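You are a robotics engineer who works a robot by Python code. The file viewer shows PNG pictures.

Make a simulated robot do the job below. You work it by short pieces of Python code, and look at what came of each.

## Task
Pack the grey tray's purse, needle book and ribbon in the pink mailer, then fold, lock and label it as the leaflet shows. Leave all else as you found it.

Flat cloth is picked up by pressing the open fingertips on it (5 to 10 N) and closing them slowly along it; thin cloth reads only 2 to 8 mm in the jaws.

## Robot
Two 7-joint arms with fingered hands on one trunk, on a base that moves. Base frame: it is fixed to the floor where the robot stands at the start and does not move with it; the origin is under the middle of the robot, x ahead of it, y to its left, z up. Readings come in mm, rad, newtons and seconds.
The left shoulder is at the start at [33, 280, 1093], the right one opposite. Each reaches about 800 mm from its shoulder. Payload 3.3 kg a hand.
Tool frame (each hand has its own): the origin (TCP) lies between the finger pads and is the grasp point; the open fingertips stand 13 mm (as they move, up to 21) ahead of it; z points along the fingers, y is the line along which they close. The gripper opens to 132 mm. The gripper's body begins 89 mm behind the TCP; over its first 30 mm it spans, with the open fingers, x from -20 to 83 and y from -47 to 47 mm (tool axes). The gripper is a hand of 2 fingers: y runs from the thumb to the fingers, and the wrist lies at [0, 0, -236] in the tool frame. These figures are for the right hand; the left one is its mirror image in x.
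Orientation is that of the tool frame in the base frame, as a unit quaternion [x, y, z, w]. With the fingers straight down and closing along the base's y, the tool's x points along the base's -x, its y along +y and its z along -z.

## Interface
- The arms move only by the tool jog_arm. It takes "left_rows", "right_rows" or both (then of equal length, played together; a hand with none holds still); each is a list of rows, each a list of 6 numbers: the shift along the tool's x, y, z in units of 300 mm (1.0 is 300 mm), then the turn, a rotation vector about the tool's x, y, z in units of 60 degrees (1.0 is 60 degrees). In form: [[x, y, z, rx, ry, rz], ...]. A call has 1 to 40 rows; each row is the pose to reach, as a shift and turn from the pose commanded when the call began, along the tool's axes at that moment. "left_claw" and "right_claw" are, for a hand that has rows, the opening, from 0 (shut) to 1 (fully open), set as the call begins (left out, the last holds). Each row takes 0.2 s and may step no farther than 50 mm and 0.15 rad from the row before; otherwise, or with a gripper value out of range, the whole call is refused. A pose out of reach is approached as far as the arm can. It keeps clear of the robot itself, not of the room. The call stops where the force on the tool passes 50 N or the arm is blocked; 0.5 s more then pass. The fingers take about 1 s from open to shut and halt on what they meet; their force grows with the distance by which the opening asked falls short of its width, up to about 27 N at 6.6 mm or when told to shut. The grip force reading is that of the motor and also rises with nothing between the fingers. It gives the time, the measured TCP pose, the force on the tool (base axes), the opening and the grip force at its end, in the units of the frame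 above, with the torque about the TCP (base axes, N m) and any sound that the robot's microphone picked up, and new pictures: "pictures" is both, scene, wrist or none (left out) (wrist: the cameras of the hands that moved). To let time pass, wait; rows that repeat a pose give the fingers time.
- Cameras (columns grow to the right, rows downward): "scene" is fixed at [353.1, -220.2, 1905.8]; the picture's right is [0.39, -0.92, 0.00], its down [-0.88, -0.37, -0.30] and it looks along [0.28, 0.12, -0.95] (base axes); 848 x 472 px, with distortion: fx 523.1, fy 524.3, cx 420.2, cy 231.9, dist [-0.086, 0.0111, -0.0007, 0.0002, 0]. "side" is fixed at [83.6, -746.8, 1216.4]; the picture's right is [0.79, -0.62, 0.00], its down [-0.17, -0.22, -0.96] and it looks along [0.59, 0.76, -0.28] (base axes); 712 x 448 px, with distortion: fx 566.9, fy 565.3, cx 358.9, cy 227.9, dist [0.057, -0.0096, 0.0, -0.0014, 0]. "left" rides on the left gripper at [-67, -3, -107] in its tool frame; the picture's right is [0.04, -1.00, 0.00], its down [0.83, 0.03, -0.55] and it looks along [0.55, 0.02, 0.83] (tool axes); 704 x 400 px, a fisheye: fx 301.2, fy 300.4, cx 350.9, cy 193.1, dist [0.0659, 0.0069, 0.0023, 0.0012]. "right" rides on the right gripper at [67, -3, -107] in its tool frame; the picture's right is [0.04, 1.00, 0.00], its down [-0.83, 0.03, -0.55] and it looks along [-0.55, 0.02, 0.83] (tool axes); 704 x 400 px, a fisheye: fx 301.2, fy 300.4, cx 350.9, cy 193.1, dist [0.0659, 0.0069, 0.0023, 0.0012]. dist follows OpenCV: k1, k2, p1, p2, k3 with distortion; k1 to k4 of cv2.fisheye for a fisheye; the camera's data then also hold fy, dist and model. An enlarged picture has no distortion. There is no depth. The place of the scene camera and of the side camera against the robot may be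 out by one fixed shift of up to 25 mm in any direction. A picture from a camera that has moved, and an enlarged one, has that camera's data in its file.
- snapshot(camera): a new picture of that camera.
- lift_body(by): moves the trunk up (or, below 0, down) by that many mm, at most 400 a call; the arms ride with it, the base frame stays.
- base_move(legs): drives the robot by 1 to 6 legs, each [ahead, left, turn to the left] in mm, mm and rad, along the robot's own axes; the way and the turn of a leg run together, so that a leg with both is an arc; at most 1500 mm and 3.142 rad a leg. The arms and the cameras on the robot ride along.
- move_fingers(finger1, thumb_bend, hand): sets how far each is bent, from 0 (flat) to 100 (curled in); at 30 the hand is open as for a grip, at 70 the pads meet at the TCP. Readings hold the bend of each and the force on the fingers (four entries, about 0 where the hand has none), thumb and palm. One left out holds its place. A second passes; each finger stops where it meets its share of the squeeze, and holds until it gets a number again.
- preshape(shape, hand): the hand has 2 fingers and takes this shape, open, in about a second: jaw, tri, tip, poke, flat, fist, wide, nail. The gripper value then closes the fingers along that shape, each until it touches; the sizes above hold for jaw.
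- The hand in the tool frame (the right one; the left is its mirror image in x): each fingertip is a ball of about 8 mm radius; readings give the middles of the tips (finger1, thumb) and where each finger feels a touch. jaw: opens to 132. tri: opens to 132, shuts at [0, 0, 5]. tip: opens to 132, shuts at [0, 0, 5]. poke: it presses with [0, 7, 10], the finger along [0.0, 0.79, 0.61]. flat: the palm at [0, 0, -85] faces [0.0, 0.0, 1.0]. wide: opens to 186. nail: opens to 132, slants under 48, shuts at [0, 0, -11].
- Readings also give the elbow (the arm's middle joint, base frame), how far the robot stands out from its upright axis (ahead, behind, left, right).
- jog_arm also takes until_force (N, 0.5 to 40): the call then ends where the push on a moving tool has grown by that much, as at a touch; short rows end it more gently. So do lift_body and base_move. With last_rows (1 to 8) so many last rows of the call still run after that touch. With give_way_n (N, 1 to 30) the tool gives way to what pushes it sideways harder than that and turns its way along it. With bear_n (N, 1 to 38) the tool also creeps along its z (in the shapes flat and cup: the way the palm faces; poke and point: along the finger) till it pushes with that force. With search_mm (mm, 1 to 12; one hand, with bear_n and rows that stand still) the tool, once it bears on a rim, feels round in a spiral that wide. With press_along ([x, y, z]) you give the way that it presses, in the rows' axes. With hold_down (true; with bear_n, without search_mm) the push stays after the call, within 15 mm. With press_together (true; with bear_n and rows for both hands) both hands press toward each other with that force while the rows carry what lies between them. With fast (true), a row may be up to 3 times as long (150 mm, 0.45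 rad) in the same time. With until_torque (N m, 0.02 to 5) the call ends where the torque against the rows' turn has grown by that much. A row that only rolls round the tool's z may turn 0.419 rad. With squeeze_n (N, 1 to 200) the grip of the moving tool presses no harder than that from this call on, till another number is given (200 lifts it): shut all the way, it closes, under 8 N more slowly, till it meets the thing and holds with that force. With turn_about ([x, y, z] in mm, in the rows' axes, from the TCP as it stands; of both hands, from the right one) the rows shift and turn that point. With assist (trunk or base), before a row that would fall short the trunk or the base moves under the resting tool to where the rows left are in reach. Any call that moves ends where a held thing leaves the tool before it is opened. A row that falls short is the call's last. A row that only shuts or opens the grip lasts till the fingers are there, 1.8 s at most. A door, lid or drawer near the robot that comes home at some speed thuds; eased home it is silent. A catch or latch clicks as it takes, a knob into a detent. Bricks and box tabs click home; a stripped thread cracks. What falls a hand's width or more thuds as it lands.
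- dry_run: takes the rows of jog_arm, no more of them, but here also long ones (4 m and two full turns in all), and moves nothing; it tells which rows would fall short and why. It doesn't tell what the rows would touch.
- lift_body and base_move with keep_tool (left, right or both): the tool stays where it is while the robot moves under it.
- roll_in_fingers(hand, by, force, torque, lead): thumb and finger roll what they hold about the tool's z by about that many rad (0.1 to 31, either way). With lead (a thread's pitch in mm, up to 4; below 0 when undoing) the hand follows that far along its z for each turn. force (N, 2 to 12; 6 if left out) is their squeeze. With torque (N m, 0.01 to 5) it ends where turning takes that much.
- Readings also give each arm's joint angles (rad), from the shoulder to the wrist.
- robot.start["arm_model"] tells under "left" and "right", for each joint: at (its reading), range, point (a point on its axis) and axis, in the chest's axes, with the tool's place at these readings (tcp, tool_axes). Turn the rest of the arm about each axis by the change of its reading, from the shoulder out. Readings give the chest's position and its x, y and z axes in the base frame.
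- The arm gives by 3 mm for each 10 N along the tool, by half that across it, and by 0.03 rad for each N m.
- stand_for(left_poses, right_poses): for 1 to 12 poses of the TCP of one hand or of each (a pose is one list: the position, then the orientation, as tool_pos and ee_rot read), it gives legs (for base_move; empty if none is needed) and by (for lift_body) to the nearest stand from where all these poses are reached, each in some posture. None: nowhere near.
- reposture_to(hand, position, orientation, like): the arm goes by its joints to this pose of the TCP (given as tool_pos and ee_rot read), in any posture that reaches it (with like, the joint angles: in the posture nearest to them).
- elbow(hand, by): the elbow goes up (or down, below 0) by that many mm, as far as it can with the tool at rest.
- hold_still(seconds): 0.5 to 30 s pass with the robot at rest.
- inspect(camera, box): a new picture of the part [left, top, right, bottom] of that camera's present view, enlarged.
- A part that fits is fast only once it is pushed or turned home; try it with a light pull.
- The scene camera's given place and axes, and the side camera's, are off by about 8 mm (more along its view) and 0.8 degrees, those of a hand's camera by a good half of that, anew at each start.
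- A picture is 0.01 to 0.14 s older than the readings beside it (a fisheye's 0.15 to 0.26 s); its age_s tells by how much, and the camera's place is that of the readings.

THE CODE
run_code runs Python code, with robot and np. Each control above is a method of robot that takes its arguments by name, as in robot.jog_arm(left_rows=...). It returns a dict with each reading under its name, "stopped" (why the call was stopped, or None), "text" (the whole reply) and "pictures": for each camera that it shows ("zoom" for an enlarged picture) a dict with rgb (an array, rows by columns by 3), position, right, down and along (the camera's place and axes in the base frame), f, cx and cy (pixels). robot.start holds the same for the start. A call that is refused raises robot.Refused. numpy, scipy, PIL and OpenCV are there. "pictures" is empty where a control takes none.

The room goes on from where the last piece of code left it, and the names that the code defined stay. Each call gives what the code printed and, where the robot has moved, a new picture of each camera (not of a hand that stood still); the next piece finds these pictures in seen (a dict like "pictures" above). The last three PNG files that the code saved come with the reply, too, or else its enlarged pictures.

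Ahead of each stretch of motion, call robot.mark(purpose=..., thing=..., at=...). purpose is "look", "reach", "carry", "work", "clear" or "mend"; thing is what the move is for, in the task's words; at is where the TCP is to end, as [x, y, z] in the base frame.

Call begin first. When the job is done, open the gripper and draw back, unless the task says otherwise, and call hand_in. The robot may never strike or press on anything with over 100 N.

Request:
begin()

```text
The code runs in /workdir/runs/start0.
time_s: 0.0
left_tool_pos: [326.3, 479.0, 1040.7]
left_ee_rot: [0.0, 1.0, 0.0, -0.001]
left_contact_force: [-0.8, 0.3, 0.3]
left_torque: [0.01, 0.01, 0.02]
left_opening: 131.6
left_gripper_force: 0.1
left_shape: jaw
left_bend: [30.0, 30.0]
left_finger forces: [0.1, 0.0, 0.0, 0.0, 0.1, 0.0]
left_fingertips: [[0.2, 73.5, 5.0], [0.9, -74.7, 4.5]]
left_joint angles: [2.522, -0.072, 1.731, 1.6, 1.461, 0.88, -1.506]
left_elbow: [221.9, 290.8, 1317.6]
right_tool_pos: [342.3, -225.3, 1117.6]
right_ee_rot: [0.0, 1.0, 0.0, -0.001]
right_contact_force: [0.1, -1.1, -0.3]
right_torque: [0.01, 0.02, 0.05]
right_opening: 131.9
right_gripper_force: 0.1
right_shape: jaw
right_bend: [30.0, 30.0]
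right_finger forces: [0.0, 0.1, 0.1, 0.1, 0.0, 0.1]
right_fingertips: [[-0.4, 74.1, 5.4], [0.7, -74.1, 5.1]]
right_joint angles: [2.896, 0.211, -2.311, 1.548, -1.463, 1.199, 0.902]
right_elbow: [142.6, -320.8, 1361.5]
trunk travel left (down, up): [-375.0, 386.0]
robot x, y, heading: [-1.6, -0.0, 0.002]
stands out: [418.0, 280.0, 562.0, 390.0]
chest position: [17.5, 0.7, 1092.2]
chest axes: [[0.9978, 0.0, -0.0667], [0.0, 1.0, -0.0007], [0.0667, 0.0007, 0.9978]]
at 0 s; pictures: scene, right, left, side
```

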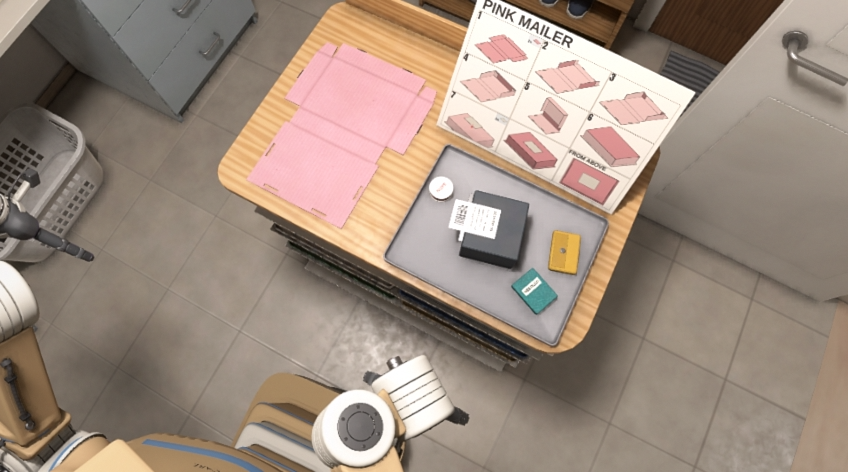

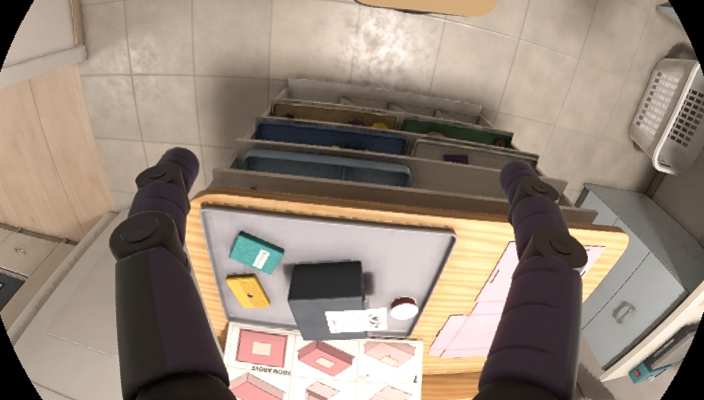

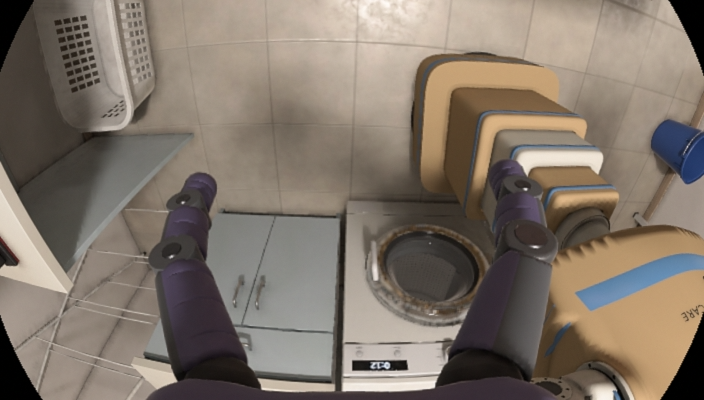

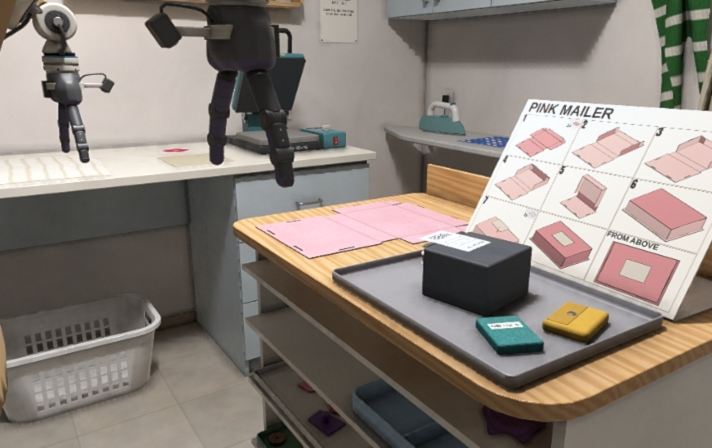

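```python
from PIL import Image
import cv2, json
def save(p,name):
    Image.fromarray(np.asarray(p['rgb']).astype('uint8')).save(name)
def zoom(cam,box,name):
    r=robot.inspect(camera=cam,box=box); p=r['pictures']['zoom']; save(p,name); return p
z1=zoom('scene',[430,0,700,215],'a.png')
z2=zoom('side',[460,90,712,330],'b.png')
z3=zoom('scene',[235,30,455,235],'c.png')
print({k:v for k,v in z1.items() if k!='rgb'}, z1['rgb'].shape)
print(robot.start.keys())
print(robot.start['arm_model'])
for c,p in robot.start['pictures'].items(): print(c,{k:v for k,v in p.items() if k!='rgb'})
```

```text
{'position': array([ 353.1, -220.2, 1905.8]), 'right': array([ 0.3878, -0.9217,  0.    ]), 'down': array([-0.879 , -0.3698, -0.3011]), 'along': array([ 0.2776,  0.1168, -0.9536]), 'f': 1108.9, 'cx': 104.3, 'cy': 511.1, 'age_s': 0.054} (475, 848, 3)
dict_keys(['stopped', 'text', 'time_s', 'left_tool_pos', 'left_ee_rot', 'left_contact_force', 'left_torque', 'left_opening', 'left_gripper_force', 'left_shape', 'left_bend', 'left_finger forces', 'left_fingertips', 'left_joint angles', 'left_elbow', 'right_tool_pos', 'right_ee_rot', 'right_contact_force', 'right_torque', 'right_opening', 'right_gripper_force', 'right_shape', 'right_bend', 'right_finger forces', 'right_fingertips', 'right_joint angles', 'right_elbow', 'trunk travel left (down, up)', 'robot x, y, heading', 'stands out', 'chest position', 'chest axes', 'pictures', 'arm_model'])
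{'left': {'at': [2.52235, -0.07103, 1.73049, 1.60117, 1.46084, 0.88, -1.50639], 'range': [[-1.15192, 2.96706], [-0.40143, 2.56563], [-2.56563, 2.56563], [0.03491, 2.51327], [-1.46608, 1.46608], [-2.00713, 2.00713], [-3.00197, 3.00197]], 'point': [[16.4, 213.4, 0.9], [16.4, 279.5, 1.0], [66.7, 273.3, 72.1], [189.0, 286.6, 237.1], [235.7, 480.8, 248.4], [293.1, 477.3, 207.2], [296.9, 477.3, 152.3]], 'axis': [[0.0, -1.0, -0.0007], [-0.8162, -0.0004, 0.5777], [-0.5763, 0.0714, -0.8141], [-0.7993, 0.1583, 0.5797], [-0.5812, 0.0415, -0.8127], [0.0641, 0.9979, 0.0052], [-0.069, -0.0007, 0.9976]], 'slides': [False, False, False, False, False, False, False], 'tcp': [309.4, 477.5, -28.6], 'tool_axes': [[-0.9976, 0.0, -0.069], [-0.0001, 1.0, 0.0007], [0.069, 0.0007, -0.9976]]}, 'right': {'at': [2.89515, 0.21031, -2.31134, 1.54863, -1.46241, 1.19922, 0.90181], 'range': [[-1.15192, 2.96706], [-0.40143, 2.56563], [-2.56563, 2.56563], [0.03491, 2.51327], [-1.46608, 1.46608], [-2.00713, 2.00713], [-3.00197, 3.00197]], 'point': [[16.4, -214.9, 0.6], [16.4, -280.9, 0.6], [37.0, -299.2, 83.5], [104.5, -321.5, 276.6], [248.8, -185.9, 305.2], [302.1, -226.8, 283.1], [305.9, -226.8, 228.2]], 'axis': [[0.0, -1.0, -0.0007], [0.9706, 0.0002, -0.2407], [0.2354, -0.2094, 0.9491], [-0.6825, 0.6596, 0.3148], [0.22, -0.2254, 0.9491], [0.6191, 0.7841, 0.0427], [0.0686, 0.0001, -0.9976]], 'slides': [False, False, False, False, False, False, False], 'tcp': [318.4, -226.8, 47.3], 'tool_axes': [[-0.9976, 0.0005, -0.0686], [0.0005, 1.0, 0.0001], [0.0686, 0.0001, -0.9976]]}}
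scene {'position': array([ 353.1, -220.2, 1905.8]), 'right': array([ 0.3878, -0.9217,  0.    ]), 'down': array([-0.879 , -0.3698, -0.3011]), 'along': array([ 0.2776,  0.1168, -0.9536]), 'f': 523.1, 'cx': 420.2, 'cy': 231.9, 'fy': 524.3, 'dist': array([-0.086 ,  0.0111, -0.0007,  0.0002,  0.    ]), 'model': 'radial', 'age_s': 0.054}
right {'position': array([ 275.1, -228.6, 1224.5]), 'right': array([-4.040e-02,  9.992e-01, -4.000e-04]), 'down': array([0.8333, 0.0339, 0.5517]), 'along': array([ 0.5513,  0.022 , -0.834 ]), 'f': 301.2, 'cx': 350.9, 'cy': 193.1, 'fy': 300.4, 'dist': array([0.0659, 0.0069, 0.0023, 0.0012]), 'model': 'fisheye', 'age_s': 0.202}
left {'position': array([ 393.2,  476.7, 1149.3]), 'right': array([-4.120e-02, -9.992e-01,  8.000e-04]), 'down': array([-0.8315,  0.0348,  0.5544]), 'along': array([-0.554 ,  0.0222, -0.8322]), 'f': 301.2, 'cx': 350.9, 'cy': 193.1, 'fy': 300.4, 'dist': array([0.0659, 0.0069, 0.0023, 0.0012]), 'model': 'fisheye', 'age_s': 0.196}
side {'position': array([  83.6, -746.8, 1216.4]), 'right': array([ 0.7879, -0.6158,  0.    ]), 'down': array([-0.1724, -0.2205, -0.96  ]), 'along': array([ 0.5912,  0.7564, -0.2799]), 'f': 566.9, 'cx': 358.9, 'cy': 227.9, 'fy': 565.3, 'dist': array([ 0.057 , -0.0096,  0.    , -0.0014,  0.    ]), 'model': 'radial', 'age_s': 0.055}
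at 0 s; pictures: a.png, b.png, c.png
```

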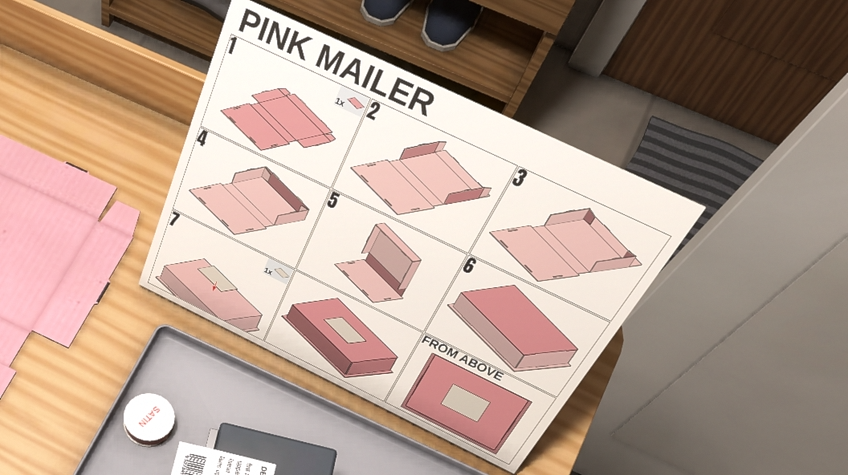

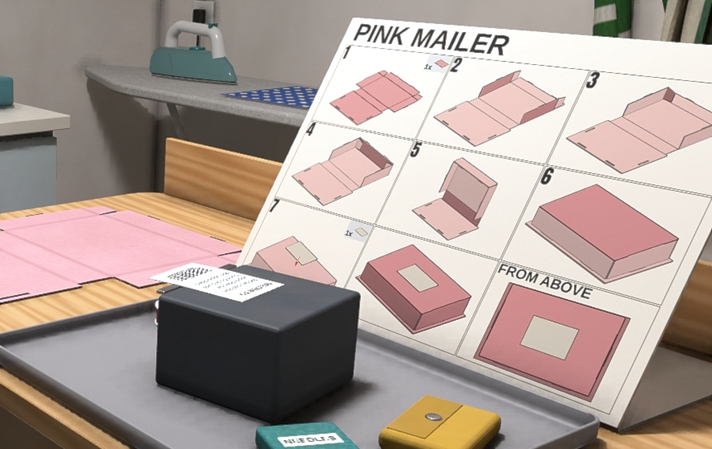

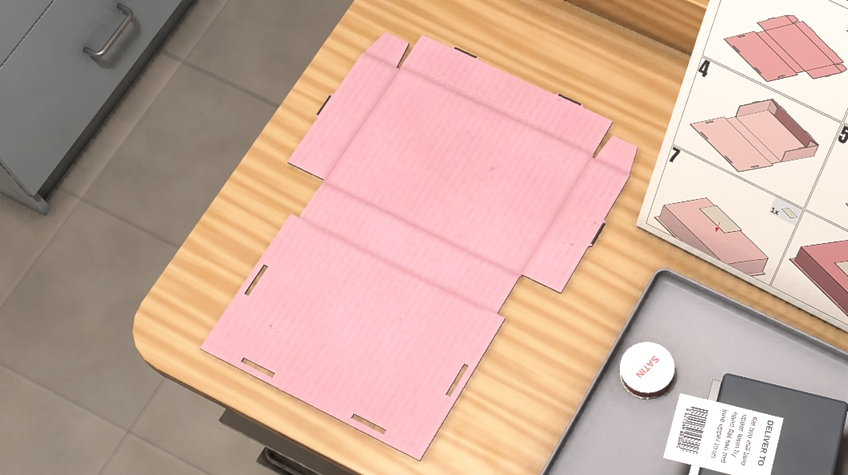

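```python
z1=zoom('scene',[460,20,610,110],'a.png')
z2=zoom('scene',[435,70,585,170],'b.png')
z3=zoom('scene',[550,80,690,200],'c.png')
```

```text
at 0 s; pictures: a.png, b.png, c.png
```

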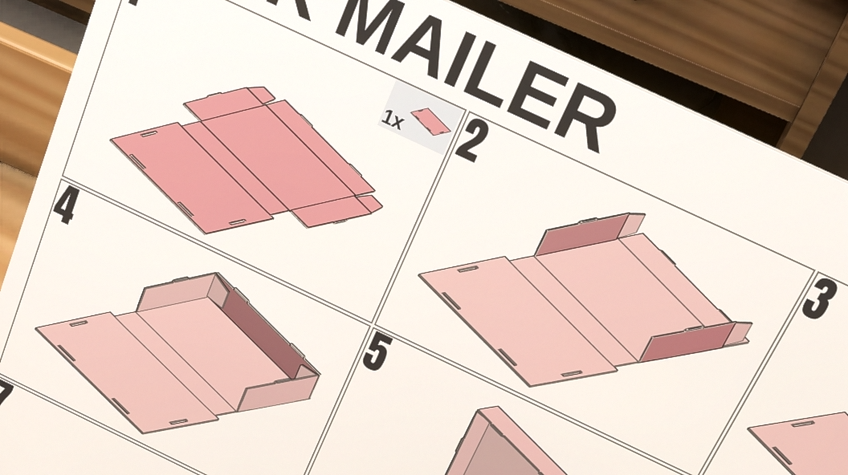

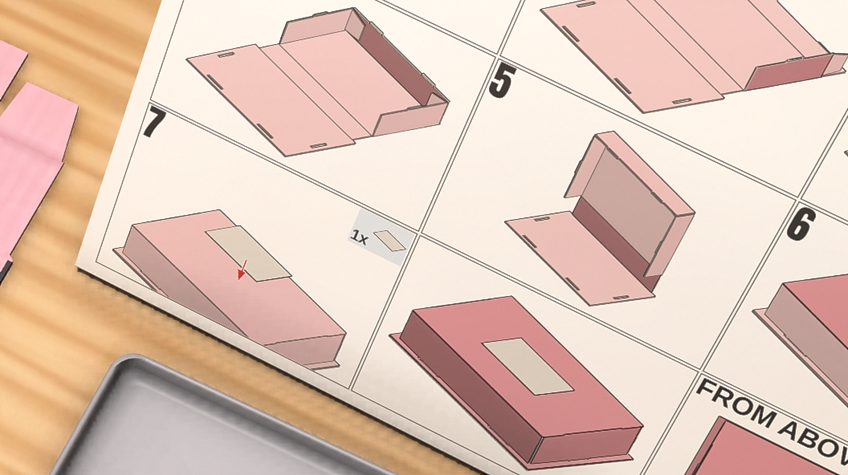

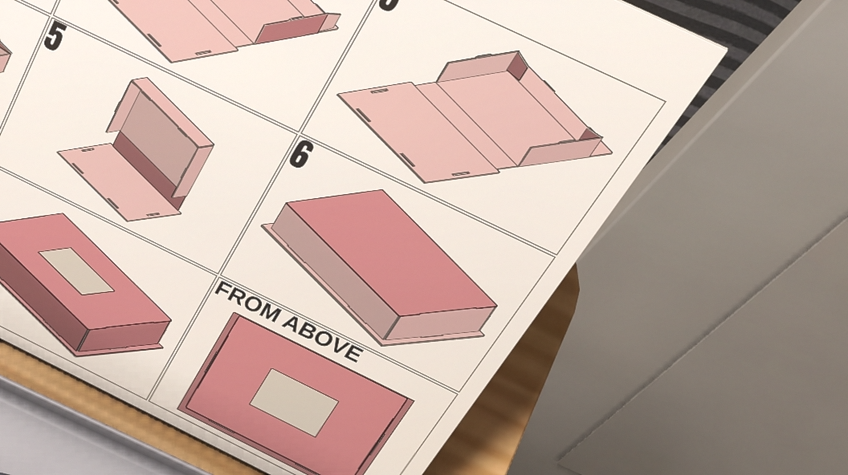

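```python
z1=zoom('side',[490,115,640,205],'a.png')
z2=zoom('side',[590,120,712,240],'b.png')
z3=zoom('side',[470,175,620,275],'c.png')
```

```text
at 0 s; pictures: a.png, b.png, c.png
```

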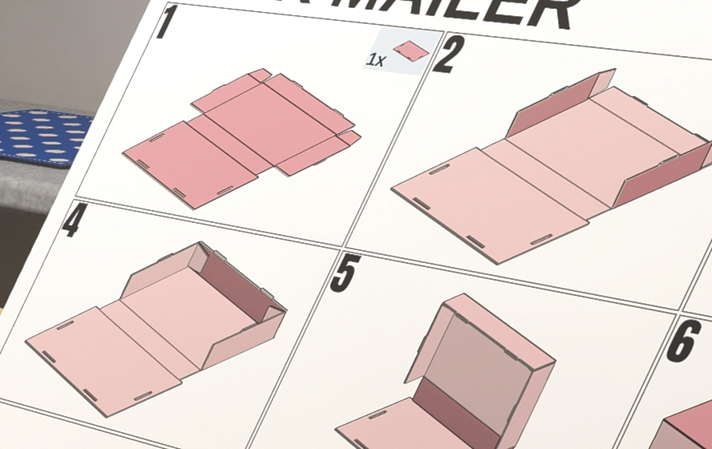

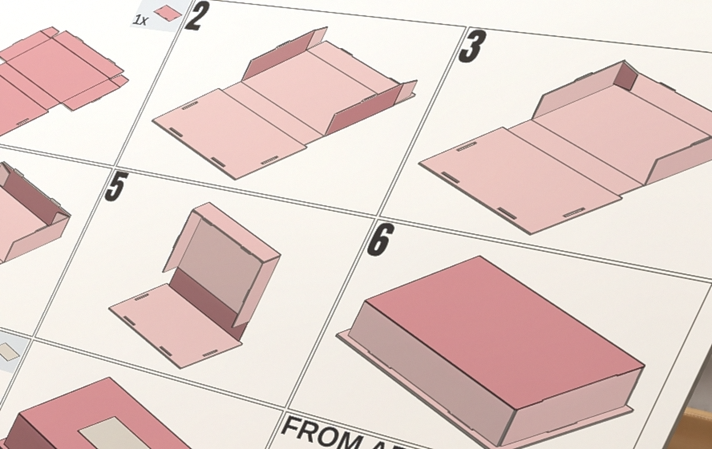

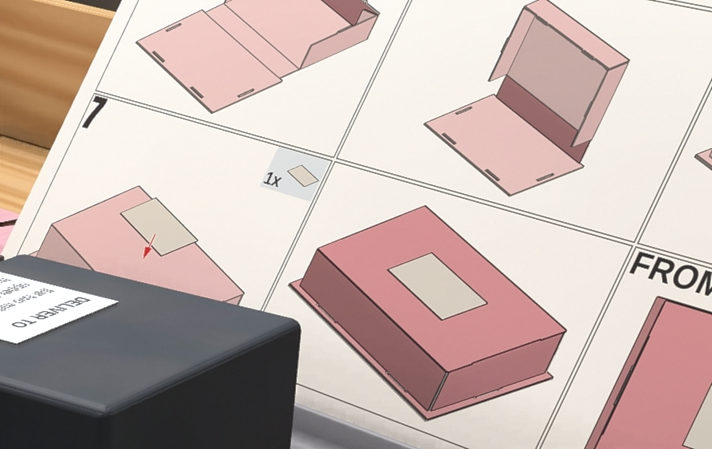

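```python
z1=zoom('scene',[400,150,620,330],'a.png')
z2=zoom('side',[400,215,620,365],'b.png')
z3=zoom('side',[235,175,480,280],'c.png')
```

```text
at 0 s; pictures: a.png, b.png, c.png
```

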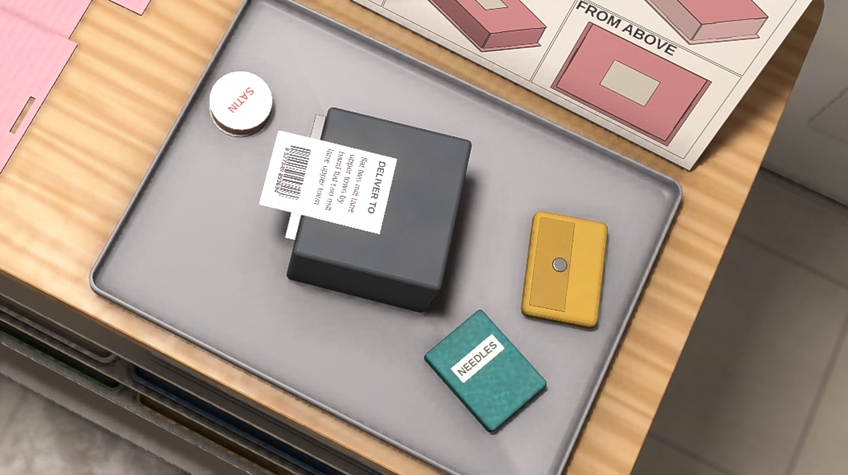

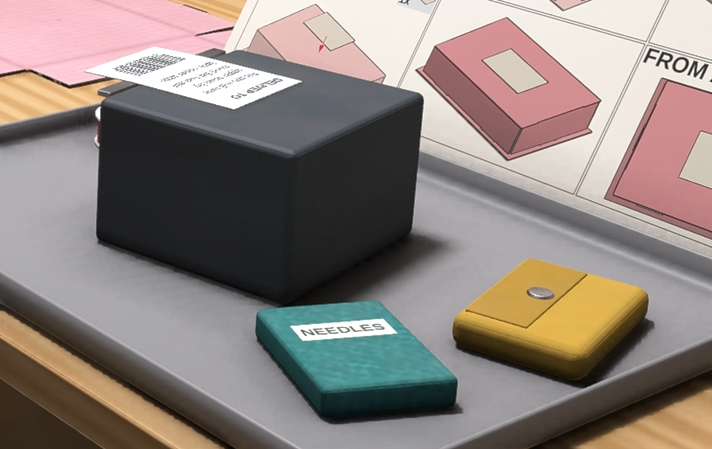

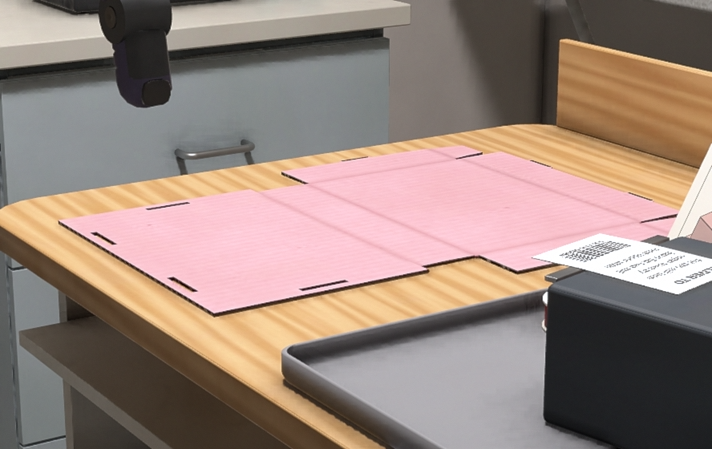

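```python
z1=zoom('side',[320,190,440,255],'a.png')
z2=zoom('side',[370,195,480,260],'b.png')
z3=zoom('side',[245,200,365,270],'c.png')
```

```text
at 0 s; pictures: a.png, b.png, c.png
```

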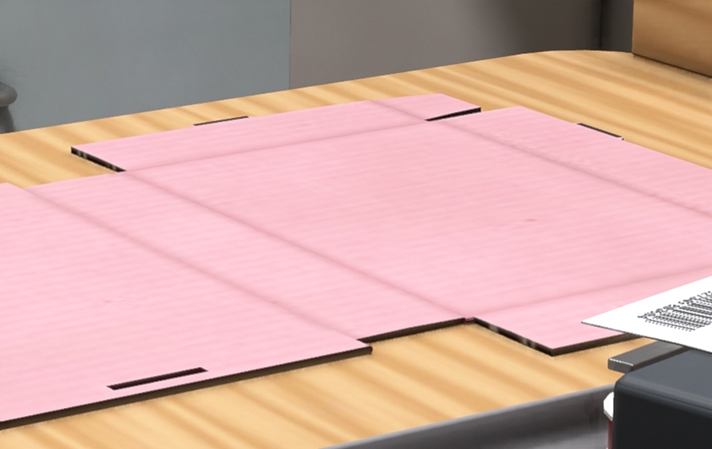

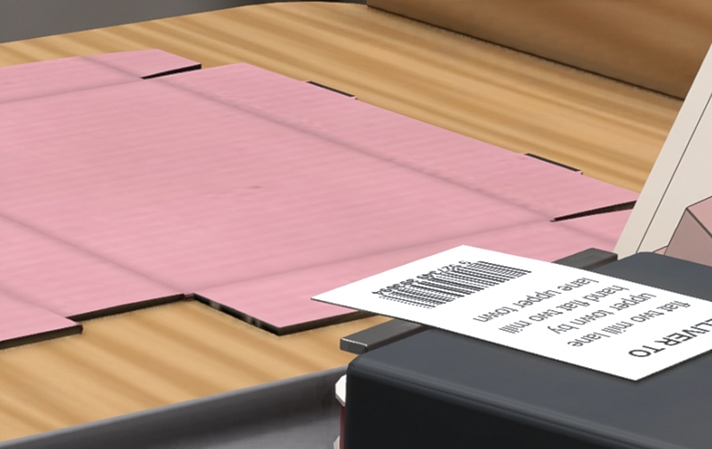

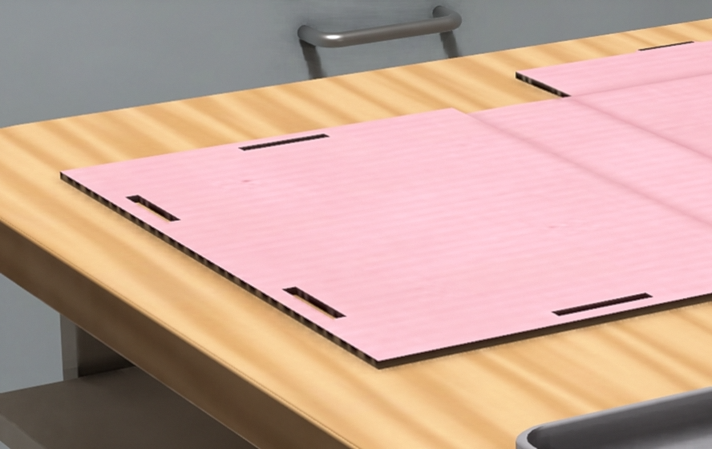

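```python
s1=zoom('scene',[270,35,410,115],'a.png')
s2=zoom('scene',[330,80,470,160],'b.png')
s3=zoom('scene',[235,115,405,230],'c.png')
for p in (s1,s2,s3,z1,z2,z3): print({k:v for k,v in p.items() if k!='rgb'},p['rgb'].shape)
```

```text
{'position': array([ 353.1, -220.2, 1905.8]), 'right': array([ 0.3878, -0.9217,  0.    ]), 'down': array([-0.879 , -0.3698, -0.3011]), 'along': array([ 0.2776,  0.1168, -0.9536]), 'f': 2993.5, 'cx': 891.4, 'cy': 1145.4, 'age_s': 0.054} (475, 848, 3)
{'position': array([ 353.1, -220.2, 1905.8]), 'right': array([ 0.3878, -0.9217,  0.    ]), 'down': array([-0.879 , -0.3698, -0.3011]), 'along': array([ 0.2776,  0.1168, -0.9536]), 'f': 3065.6, 'cx': 543.6, 'cy': 896.6, 'age_s': 0.054} (475, 848, 3)
{'position': array([ 353.1, -220.2, 1905.8]), 'right': array([ 0.3878, -0.9217,  0.    ]), 'down': array([-0.879 , -0.3698, -0.3011]), 'along': array([ 0.2776,  0.1168, -0.9536]), 'f': 2135.0, 'cx': 838.7, 'cy': 482.9, 'age_s': 0.054} (475, 848, 3)
{'position': array([  83.6, -746.8, 1216.4]), 'right': array([ 0.7879, -0.6158,  0.    ]), 'down': array([-0.1724, -0.2205, -0.96  ]), 'along': array([ 0.5912,  0.7564, -0.2799]), 'f': 3367.2, 'cx': 230.7, 'cy': 256.7, 'age_s': 0.055} (449, 712, 3)
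{'position': array([  83.6, -746.8, 1216.4]), 'right': array([ 0.7879, -0.6158,  0.    ]), 'down': array([-0.1724, -0.2205, -0.96  ]), 'along': array([ 0.5912,  0.7564, -0.2799]), 'f': 3675.5, 'cx': -72.1, 'cy': 227.1, 'age_s': 0.055} (449, 712, 3)
{'position': array([  83.6, -746.8, 1216.4]), 'right': array([ 0.7879, -0.6158,  0.    ]), 'down': array([-0.1724, -0.2205, -0.96  ]), 'along': array([ 0.5912,  0.7564, -0.2799]), 'f': 3374.0, 'cx': 675.7, 'cy': 182.2, 'age_s': 0.055} (449, 712, 3)
at 0 s; pictures: a.png, b.png, c.png
```

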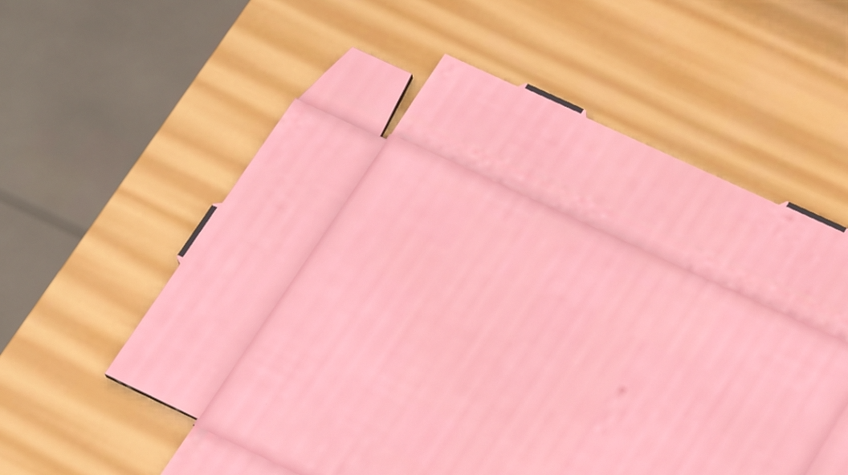

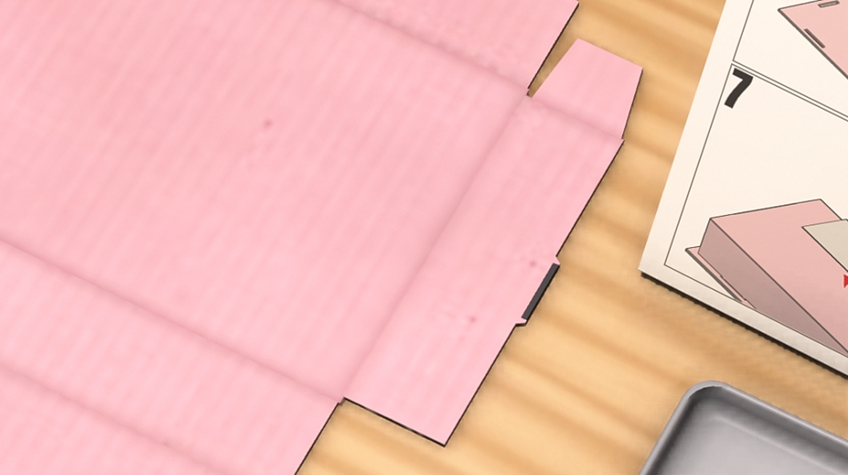

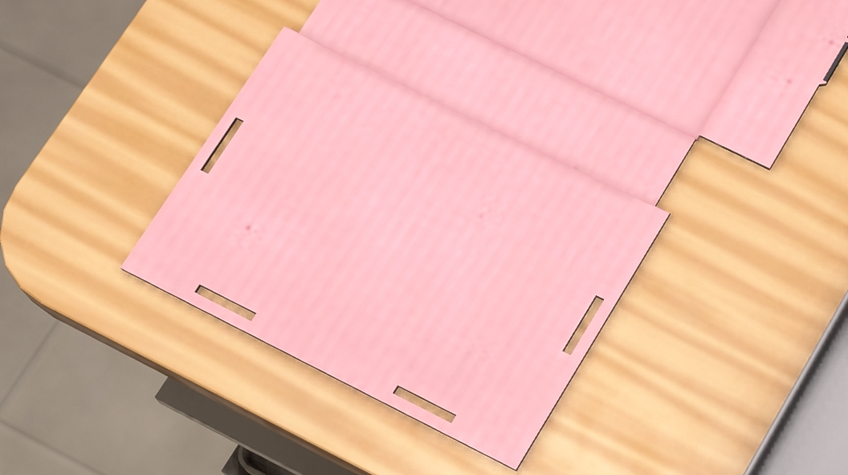

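```python
from scipy.spatial.transform import Rotation as Rot
def camK(p): return np.array([[p['f'],0,p['cx']],[0,p.get('fy',p['f']),p['cy']],[0,0,1.]])
def camR(p): return np.stack([p['right'],p['down'],p['along']],1).astype(float)
def ray(p,u,v):
    pt=np.array([[[u,v]]],float); K=camK(p)
    m=p.get('model')
    if m=='fisheye': xy=cv2.fisheye.undistortPoints(pt,K,np.array(p['dist'],float).reshape(4,1))[0,0]
    elif m=='radial': xy=cv2.undistortPoints(pt,K,np.array(p['dist'],float))[0,0]
    else: xy=np.array([(u-K[0,2])/K[0,0],(v-K[1,2])/K[1,1]])
    d=camR(p)@np.array([xy[0],xy[1],1.]); return np.array(p['position'],float),d/np.linalg.norm(d)
def proj(p,P):
    P=np.atleast_2d(np.array(P,float)); c=(P-np.array(p['position']))@camR(p); K=camK(p); m=p.get('model')
    if m=='fisheye': uv=cv2.fisheye.projectPoints(c.reshape(-1,1,3),np.zeros(3),np.zeros(3),K,np.array(p['dist'],float).reshape(4,1))[0].reshape(-1,2)
    elif m=='radial': uv=cv2.projectPoints(c,np.zeros(3),np.zeros(3),K,np.array(p['dist'],float))[0].reshape(-1,2)
    else: uv=np.stack([K[0,0]*c[:,0]/c[:,2]+K[0,2],K[1,1]*c[:,1]/c[:,2]+K[1,2]],1)
    return uv
def onz(p,u,v,z):
    o,d=ray(p,u,v); return o+d*(z-o[2])/d[2]
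def tri(*obs):
    A=np.zeros((3,3));b=np.zeros(3);rs=[ray(*o) for o in obs]
    for o,d in rs:
        M=np.eye(3)-np.outer(d,d);A+=M;b+=M@o
    P=np.linalg.solve(A,b); return P,[round(float(np.linalg.norm(np.cross(P-o,d))),1) for o,d in rs]
np.set_printoptions(precision=1,suppress=True,linewidth=160)
pairs={'NL':((s3,122,268),(z3,61,171)),'NR':((s3,517,469),(z3,378,361)),'FL':((s3,284,27),(z3,455,108)),'FR':((s3,670,213),(z1,372,346)),
'RWo':((s3,769,168),(z1,553,349)),'LWo':((s1,106,375),(z1,71,146)),'earL1':((s1,352,47),(z1,441,94)),'earL2':((s1,412,74),(z1,480,106)),'FWL':((s1,445,54),(z1,520,107))}
for k,v in pairs.items(): print(k,*tri(*v))
S0=robot.start['pictures']
r1=zoom('right',[400,200,640,380],'a.png')
r2=zoom('right',[190,190,470,350],'b.png')
z4=zoom('side',[30,80,320,200],'c.png')
```

```text
NL [615.6 290.2 886.7] [2.4, 2.4]
NR [596.1  55.8 884.5] [1.9, 1.9]
FL [773.9 277.2 886.1] [3.3, 3.3]
FR [754.8  42.1 884.3] [2.6, 2.6]
RWo [799.    4.5 883.9] [2.8, 2.8]
LWo [823.2 306.2 886.8] [2.8, 2.8]
earL1 [997.3 284.3 886. ] [3.3, 3.3]
earL2 [994.3 256.2 886.7] [3.0, 3.0]
FWL [1009.2  248.4  885.5] [3.3, 3.3]
at 0 s; pictures: a.png, b.png, c.png
```

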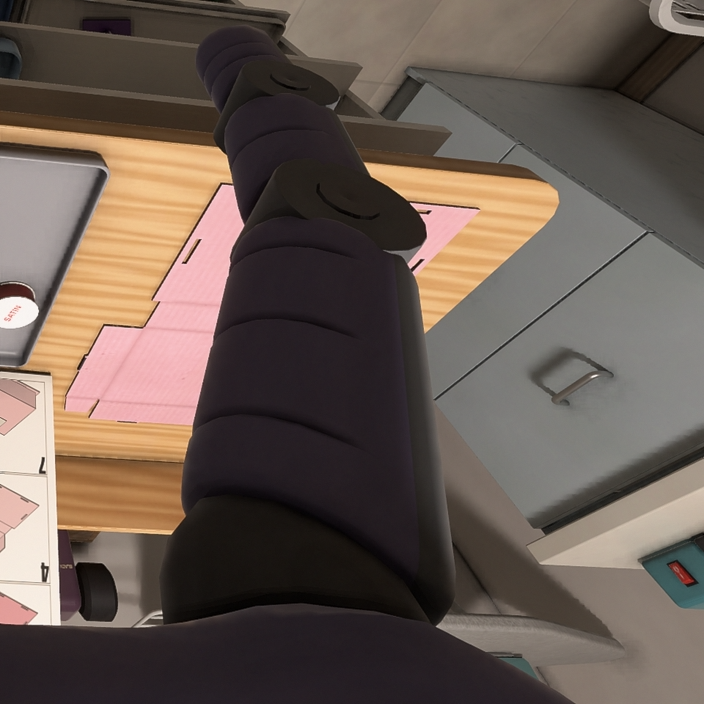

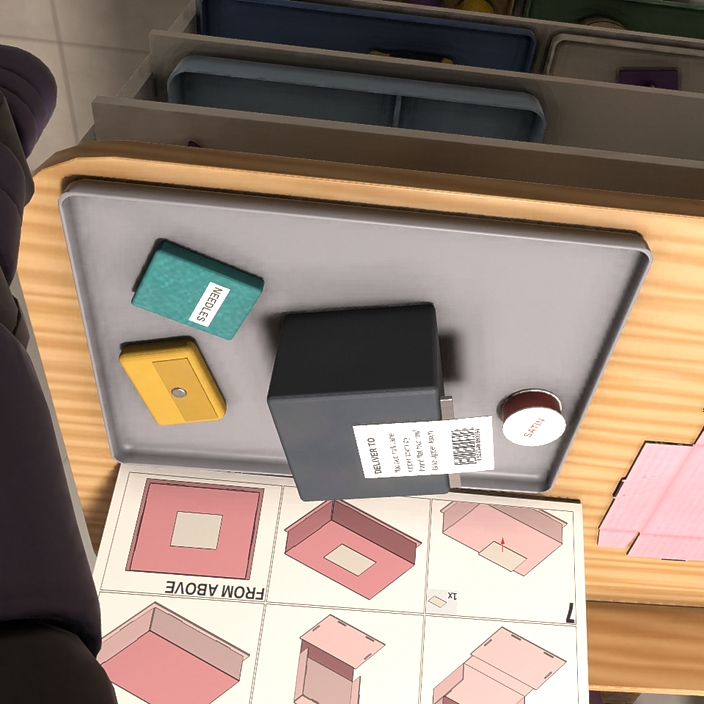

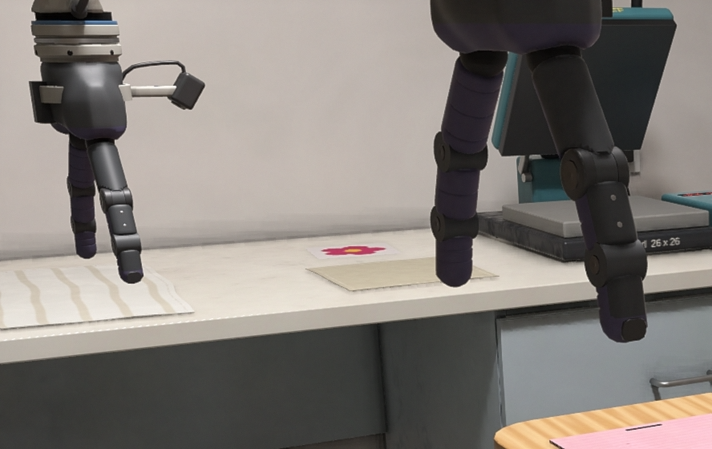

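```python
st=robot.start
def tool(r,h): return np.array(r[h+'_tool_pos'],float),Rot.from_quat(r[h+'_ee_rot']).as_matrix()
def tips(r,h):
    p,R=tool(r,h); return [p+R@np.array(t) for t in r[h+'_fingertips']]
T=tips(st,'right')+tips(st,'left')
print(T); print(proj(z4,T)); print(proj(S0['scene'],T))
t1=zoom('scene',[400,150,620,330],'a.png')
t2=zoom('side',[400,215,620,365],'b.png')
t3=zoom('scene',[0,190,140,290],'c.png')
print(proj(t3,T))
```

```text
[array([ 342.7, -151.2, 1112.2]), array([ 341.6, -299.4, 1112.5]), array([ 326.1,  552.5, 1035.7]), array([ 325.4,  404.3, 1036.2])]
[[443.5 273.5]
 [611.4 325.5]
 [ 72.8 257.1]
 [116.2 280.4]]
[[374.2 383.7]
 [467.8 425.4]
 [ 26.6 231.7]
 [ 89.5 263. ]]
[[1862.4  883.7]
 [2287.1 1075.9]
 [ 211.1  197.7]
 [ 531.6  342.7]]
at 0 s; pictures: a.png, b.png, c.png
```

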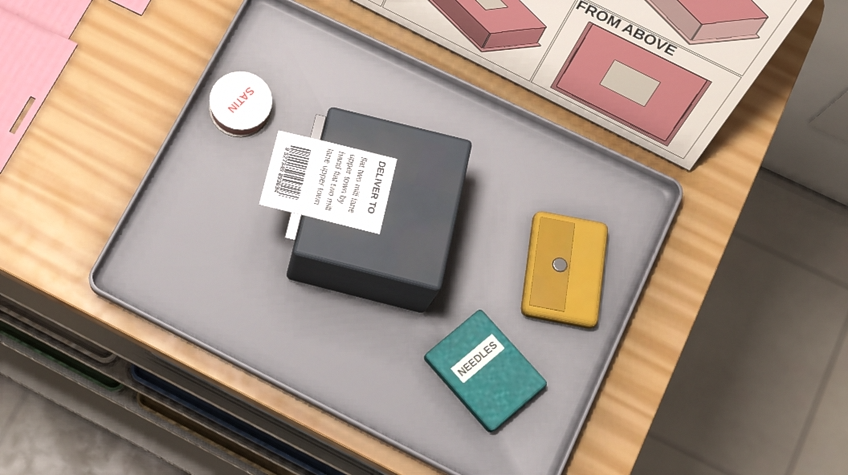

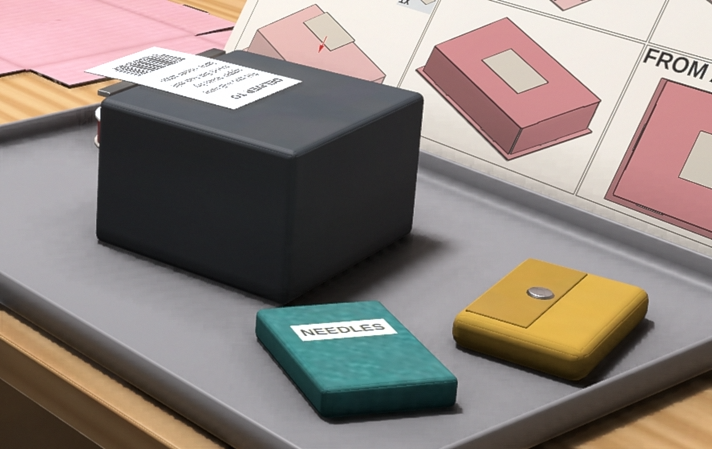

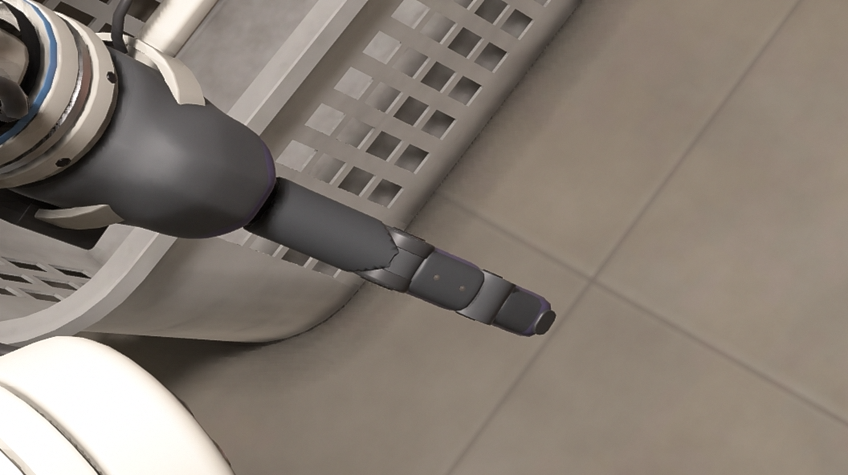

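```python
from scipy.optimize import least_squares
t4=zoom('scene',[350,340,490,440],'c.png')
print(proj(t4,T))
def corr(p,x):
    q=dict(p); R=Rot.from_rotvec(x[3:6]).as_matrix()
    q['position']=np.array(p['position'])+x[:3]
    for k in ('right','down','along'): q[k]=R@np.array(p[k],float)
    return q
OBS=[]  # (name, cam, pic, u, v, sigma_px)
for k,v in pairs.items():
    OBS.append((k,'scene',*v[0],1.5)); OBS.append((k,'side',*v[1],1.5))
for k,uv in {'NR':(220,183),'NL':(479,208),'FR':(152,300),'RWo':(103,324)}.items(): OBS.append((k,'right',r1,*uv,1.5))
for k,(a,b,c) in {'snap':((559,265),(540,292),(179,393)),'lFL':((278,131),(153,47),(495,470)),'lFR':((397,159),(303,82),(362,478)),'lNR':((379,234),(234,110),(353,425)),'lNL':((260,205),(84,71),(492,416)),
   'n1':((451,370),(290,325),(229,289)),'n2':((493,334),(382,318),(210,326)),'n3':((504,347),(398,334),(189,319)),'n4':((461,383),(303,341),(210,282))}.items():
    OBS+= [(k,'scene',t1,*a,1.5),(k,'side',t2,*b,1.5),(k,'right',r2,*c,1.5)]
KN=[('side',z4,455,270,T[0],2),('side',z4,622,324,T[1],3),('side',z4,86,249,T[2],2),('side',z4,131,271,T[3],2),('scene',t3,535,317,T[3],5)]
names=sorted({o[0] for o in OBS})
def solve():
    P0=np.array([tri(*[(o[2],o[3],o[4]) for o in OBS if o[0]==n])[0] for n in names])
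    ci={'scene':0,'side':6,'right':12}
    def res(x):
        P=x[21:].reshape(-1,3); r=[]
        for n,c,p,u,v,s in OBS: r+=list((proj(corr(p,x[ci[c]:ci[c]+6]),P[names.index(n)])[0]-[u,v])/s)
        for c,p,u,v,Q,s in KN: r+=list((proj(corr(p,x[ci[c]:ci[c]+6]),Q)[0]-[u,v])/s)
        sh=x[18:21]
        r+=list((x[0:3]-sh)/5)+list((x[6:9]-sh)/5)+list(sh/12)+list(x[3:6]/0.009)+list(x[9:12]/0.009)+list(x[12:15]/2.5)+list(x[15:18]/0.005)
        zz=[P[names.index(n)][2] for n in ('NL','NR','FL','FR','RWo','LWo','FWL')]
        r+=list((np.array(zz)-np.mean(zz))/0.5)
        return np.array(r)
    s=least_squares(res,np.r_[np.zeros(21),P0.ravel()],x_scale=np.r_[[1,1,1,.001,.001,.001]*3,np.ones(3+P0.size)])
    return s
s=solve(); x=s.x
print(np.round(x[:21],4).tolist(), s.cost, np.abs(s.fun).max())
PT=dict(zip(names,x[21:].reshape(-1,3)))
for k,v in PT.items(): print(k,v)
```

```text
[[  210.    205.9]
 [  647.9   404.1]
 [-1492.7  -501.4]
 [-1162.2  -351.8]]
[-7.7527, -11.2111, 11.3665, -0.002, 0.0004, -0.0003, -10.0314, -12.4601, 5.5683, -0.0072, -0.0007, 0.0031, 3.5618, -0.1482, -2.7272, -0.0014, 0.001, -0.0009, -8.1818, -10.8902, 7.7911] 13.596872300859243 1.4247097427009818
FL [769.4 271.9 882.2]
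FR [749.4  33.6 882.4]
FWL [1006.7  242.9  882.3]
LWo [819.3 301.8 882.4]
NL [609.2 285.2 882.2]
NR [589.   46.9 882.3]
RWo [793.9  -4.7 882.5]
earL1 [995.  279.5 882.3]
earL2 [991.9 250.9 883.3]
lFL [ 712.2 -153.8  959.9]
lFR [ 724.7 -245.2  961.3]
lNL [ 652.7 -162.7  959.6]
lNR [ 665.5 -252.3  960.4]
n1 [ 606.2 -341.   900.2]
n2 [ 644.5 -359.8  899.4]
n3 [ 638.3 -372.6  898.9]
n4 [ 600.5 -352.7  899.2]
snap [ 714.9 -390.3  903.3]
at 0 s; pictures: c.png
```

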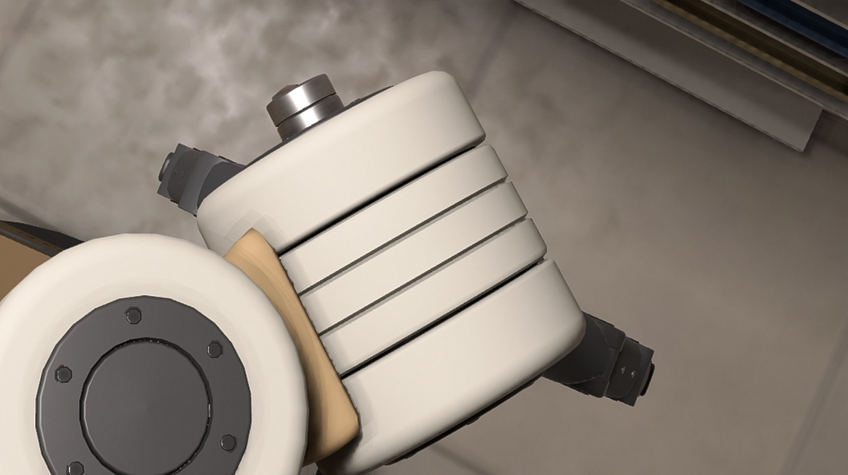

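```python
CX={'scene':x[0:6].copy(),'side':x[6:12].copy(),'right':x[12:18].copy()}
def sc(p): return corr(p,CX['scene'])
def sd(p): return corr(p,CX['side'])
ZB=882.3
ex=((PT['FL']-PT['NL'])+(PT['FR']-PT['NR']))[:2]; ey=((PT['FL']-PT['FR'])+(PT['NL']-PT['NR']))[:2]
print(np.degrees(np.arctan2(ex[1],ex[0])),np.degrees(np.arctan2(-ey[0],ey[1])))
yaw=np.arctan2(-ey[0],ey[1]); U=np.array([np.cos(yaw),np.sin(yaw),0]); V=np.array([-np.sin(yaw),np.cos(yaw),0]); O=(PT['FL']+PT['FR'])/2
def uv(P): return np.array([(P-O)@U,(P-O)@V,P[2]])
F={'NL':(s3,122,268),'NR':(s3,517,469),'FL':(s3,284,27),'FR':(s3,670,213),'spineR0':(s3,656,205),'spineL0':(s3,300,34),
'slotL a':(s3,237,118),'slotL b':(s3,243,121),'slotL c':(s3,207,173),'slotL d':(s3,201,170),
'slotR a':(s3,597,296),'slotR b':(s3,604,299),'slotR c':(s3,570,354),'slotR d':(s3,563,351),
'slotF1 a':(s3,199,285),'slotF1 b':(s3,256,314),'slotF1 c':(s3,251,320),'slotF1 d':(s3,195,291),
'slotF2 a':(s3,397,386),'slotF2 b':(s3,456,416),'slotF2 c':(s3,452,422),'slotF2 d':(s3,393,392),
'lidNR':(s2,341,402),'RWo':(s2,444,444),'RWfar':(s2,623,140),'earR1':(s2,642,67),'earR2':(s2,577,38),'lidFR':(s2,529,96),'FWR':(s2,578,2),'tabR1':(s2,559,265),'tabR2':(s2,526,323),
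'lidNL':(s1,195,424),'LWo':(s1,106,375),'LWfar':(s1,296,97),'earL1':(s1,352,47),'earL2':(s1,412,74),'lidFL':(s1,385,138),'FWL':(s1,445,54),'tabL1':(s1,212,205),'tabL2':(s1,178,256),'tabF1':(s1,528,85),'tabF2':(s1,584,109),'tabF3':(s1,789,202)}
for k,(p,a,b) in F.items(): print(k,uv(onz(sc(p),a,b,ZB)),onz(sc(p),a,b,ZB))
SC=sc(S0['scene']);SD=sd(S0['side'])
for k,a in {'leaflet BL':(437,124),'leaflet BR':(612,213),'table NL':(219,175),'tableL1':(232,145),'tableL2':(335,5),'tableN1':(250,203),'tableN2':(540,350),'back rail':(420,23),'trayFL':(450,146),'trayNL':(386,258),'trayNR':(553,345)}.items():
    P=onz(SC,*a,879.5); print(k,P,uv(P))
print('leaflet TL',tri((SC,476,-3),(SD,527,99)))
a=zoom('scene',[300,0,500,110],'a.png')
```

```text
-4.768640704560971 -4.811343878862411
NL [-160.8  119.5  882.3] [609.2 285.3 882.3]
NR [-160.5 -119.6  882.3] [589.4  47.  882.3]
FL [ -0.7 120.  882.3] [768.8 272.3 882.3]
FR [   0.1 -119.7  882.3] [749.5  33.4 882.3]
spineR0 [   0.7 -110.9  882.3] [750.8  42.2 882.3]
spineL0 [ -0.3 110.  882.3] [768.4 262.4 882.3]
slotL a [-59.  113.1 882.3] [710.1 270.4 882.3]
slotL b [-59.  109.3 882.3] [709.7 266.6 882.3]
slotL c [-93.9 109.8 882.3] [675.  270.  882.3]
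slotL d [-93.9 113.5 882.3] [675.4 273.7 882.3]
slotR a [ -59.  -108.9  882.3] [691.5  49.2 882.3]
slotR b [ -58.8 -112.9  882.3] [691.3  45.1 882.3]
slotR c [ -93.7 -112.5  882.3] [656.6  48.5 882.3]
slotR d [ -93.9 -108.4  882.3] [656.7  52.6 882.3]
slotF1 a [-150.2   78.6  882.3] [616.3 243.6 882.3]
slotF1 b [-150.2   43.4  882.3] [613.4 208.6 882.3]
slotF1 c [-154.3   43.9  882.3] [609.4 209.4 882.3]
slotF1 d [-154.    78.6  882.3] [612.5 244.  882.3]
slotF2 a [-150.3  -42.3  882.3] [606.  123.2 882.3]
slotF2 b [-150.3  -77.6  882.3] [603.1  88.1 882.3]
slotF2 c [-154.1  -77.4  882.3] [599.4  88.5 882.3]
slotF2 d [-154.1  -42.1  882.3] [602.3 123.7 882.3]
lidNR [  45.1 -111.7  882.3] [795.   37.7 882.3]
RWo [  47.7 -153.8  882.3] [794.1  -4.5 882.3]
RWfar [ 192.7 -154.1  882.3] [938.5 -17.  882.3]
earR1 [ 224.6 -145.9  882.3] [971.  -11.5 882.3]
earR2 [ 224.4 -117.7  882.3] [973.1  16.6 882.3]
lidFR [ 193.  -113.2  882.3] [942.2  23.7 882.3]
FWR [ 238.9 -110.7  882.3] [988.2  22.4 882.3]
tabR1 [ 133.6 -157.2  882.3] [879.3 -15.1 882.3]
tabR2 [ 106.1 -157.5  882.3] [852.  -13.1 882.3]
lidNL [ 44.9 111.  882.3] [813.4 259.6 882.3]
LWo [ 47.3 153.6 882.3] [819.4 301.8 882.3]
LWfar [192.9 153.9 882.3] [964.5 289.9 882.3]
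earL1 [224.2 146.1 882.3] [995.1 279.5 882.3]
earL2 [224.4 117.7 882.3] [992.9 251.2 882.3]
lidFL [192.8 111.9 882.3] [960.9 248.1 882.3]
FWL [239.  110.7 882.3] [1006.8  243.   882.3]
tabL1 [133.3 157.4 882.3] [905.4 298.4 882.3]
tabL2 [106.7 157.  882.3] [878.9 300.2 882.3]
tabF1 [241.8  73.2 882.3] [1006.4  205.4  882.3]
tabF2 [242.3  47.3 882.3] [1004.8  179.5  882.3]
tabF3 [242.3 -47.3 882.3] [996.8  85.3 882.3]
leaflet BL [893.6 -43.5 879.5] [ 150.2 -184.2  879.5]
leaflet BR [ 844.1 -466.6  879.5] [ 136.3 -610.   879.5]
table NL [596.1 348.5 879.5] [-179.1  181.4  879.5]
tableL1 [670.7 357.6 879.5] [-105.6  196.7  879.5]
tableL2 [1103.1  312.4  879.5] [329.  187.9 879.5]
tableN1 [565.3 253.5 879.5] [-201.9   84.1  879.5]
tableN2 [ 514.8 -416.6  879.5] [-196.  -587.8  879.5]
back rail [1132.7   98.3  879.5] [376.6 -22.9 879.5]
trayFL [854.4 -90.3 879.5] [ 115.  -234.2  879.5]
trayNL [568.2 -63.6 879.5] [-172.4 -231.6  879.5]
trayNR [ 533.7 -437.3  879.5] [-175.4 -606.8  879.5]
leaflet TL (array([1027. ,  -60.6, 1147.1]), [3.3, 3.3])
at 0 s; pictures: a.png
```

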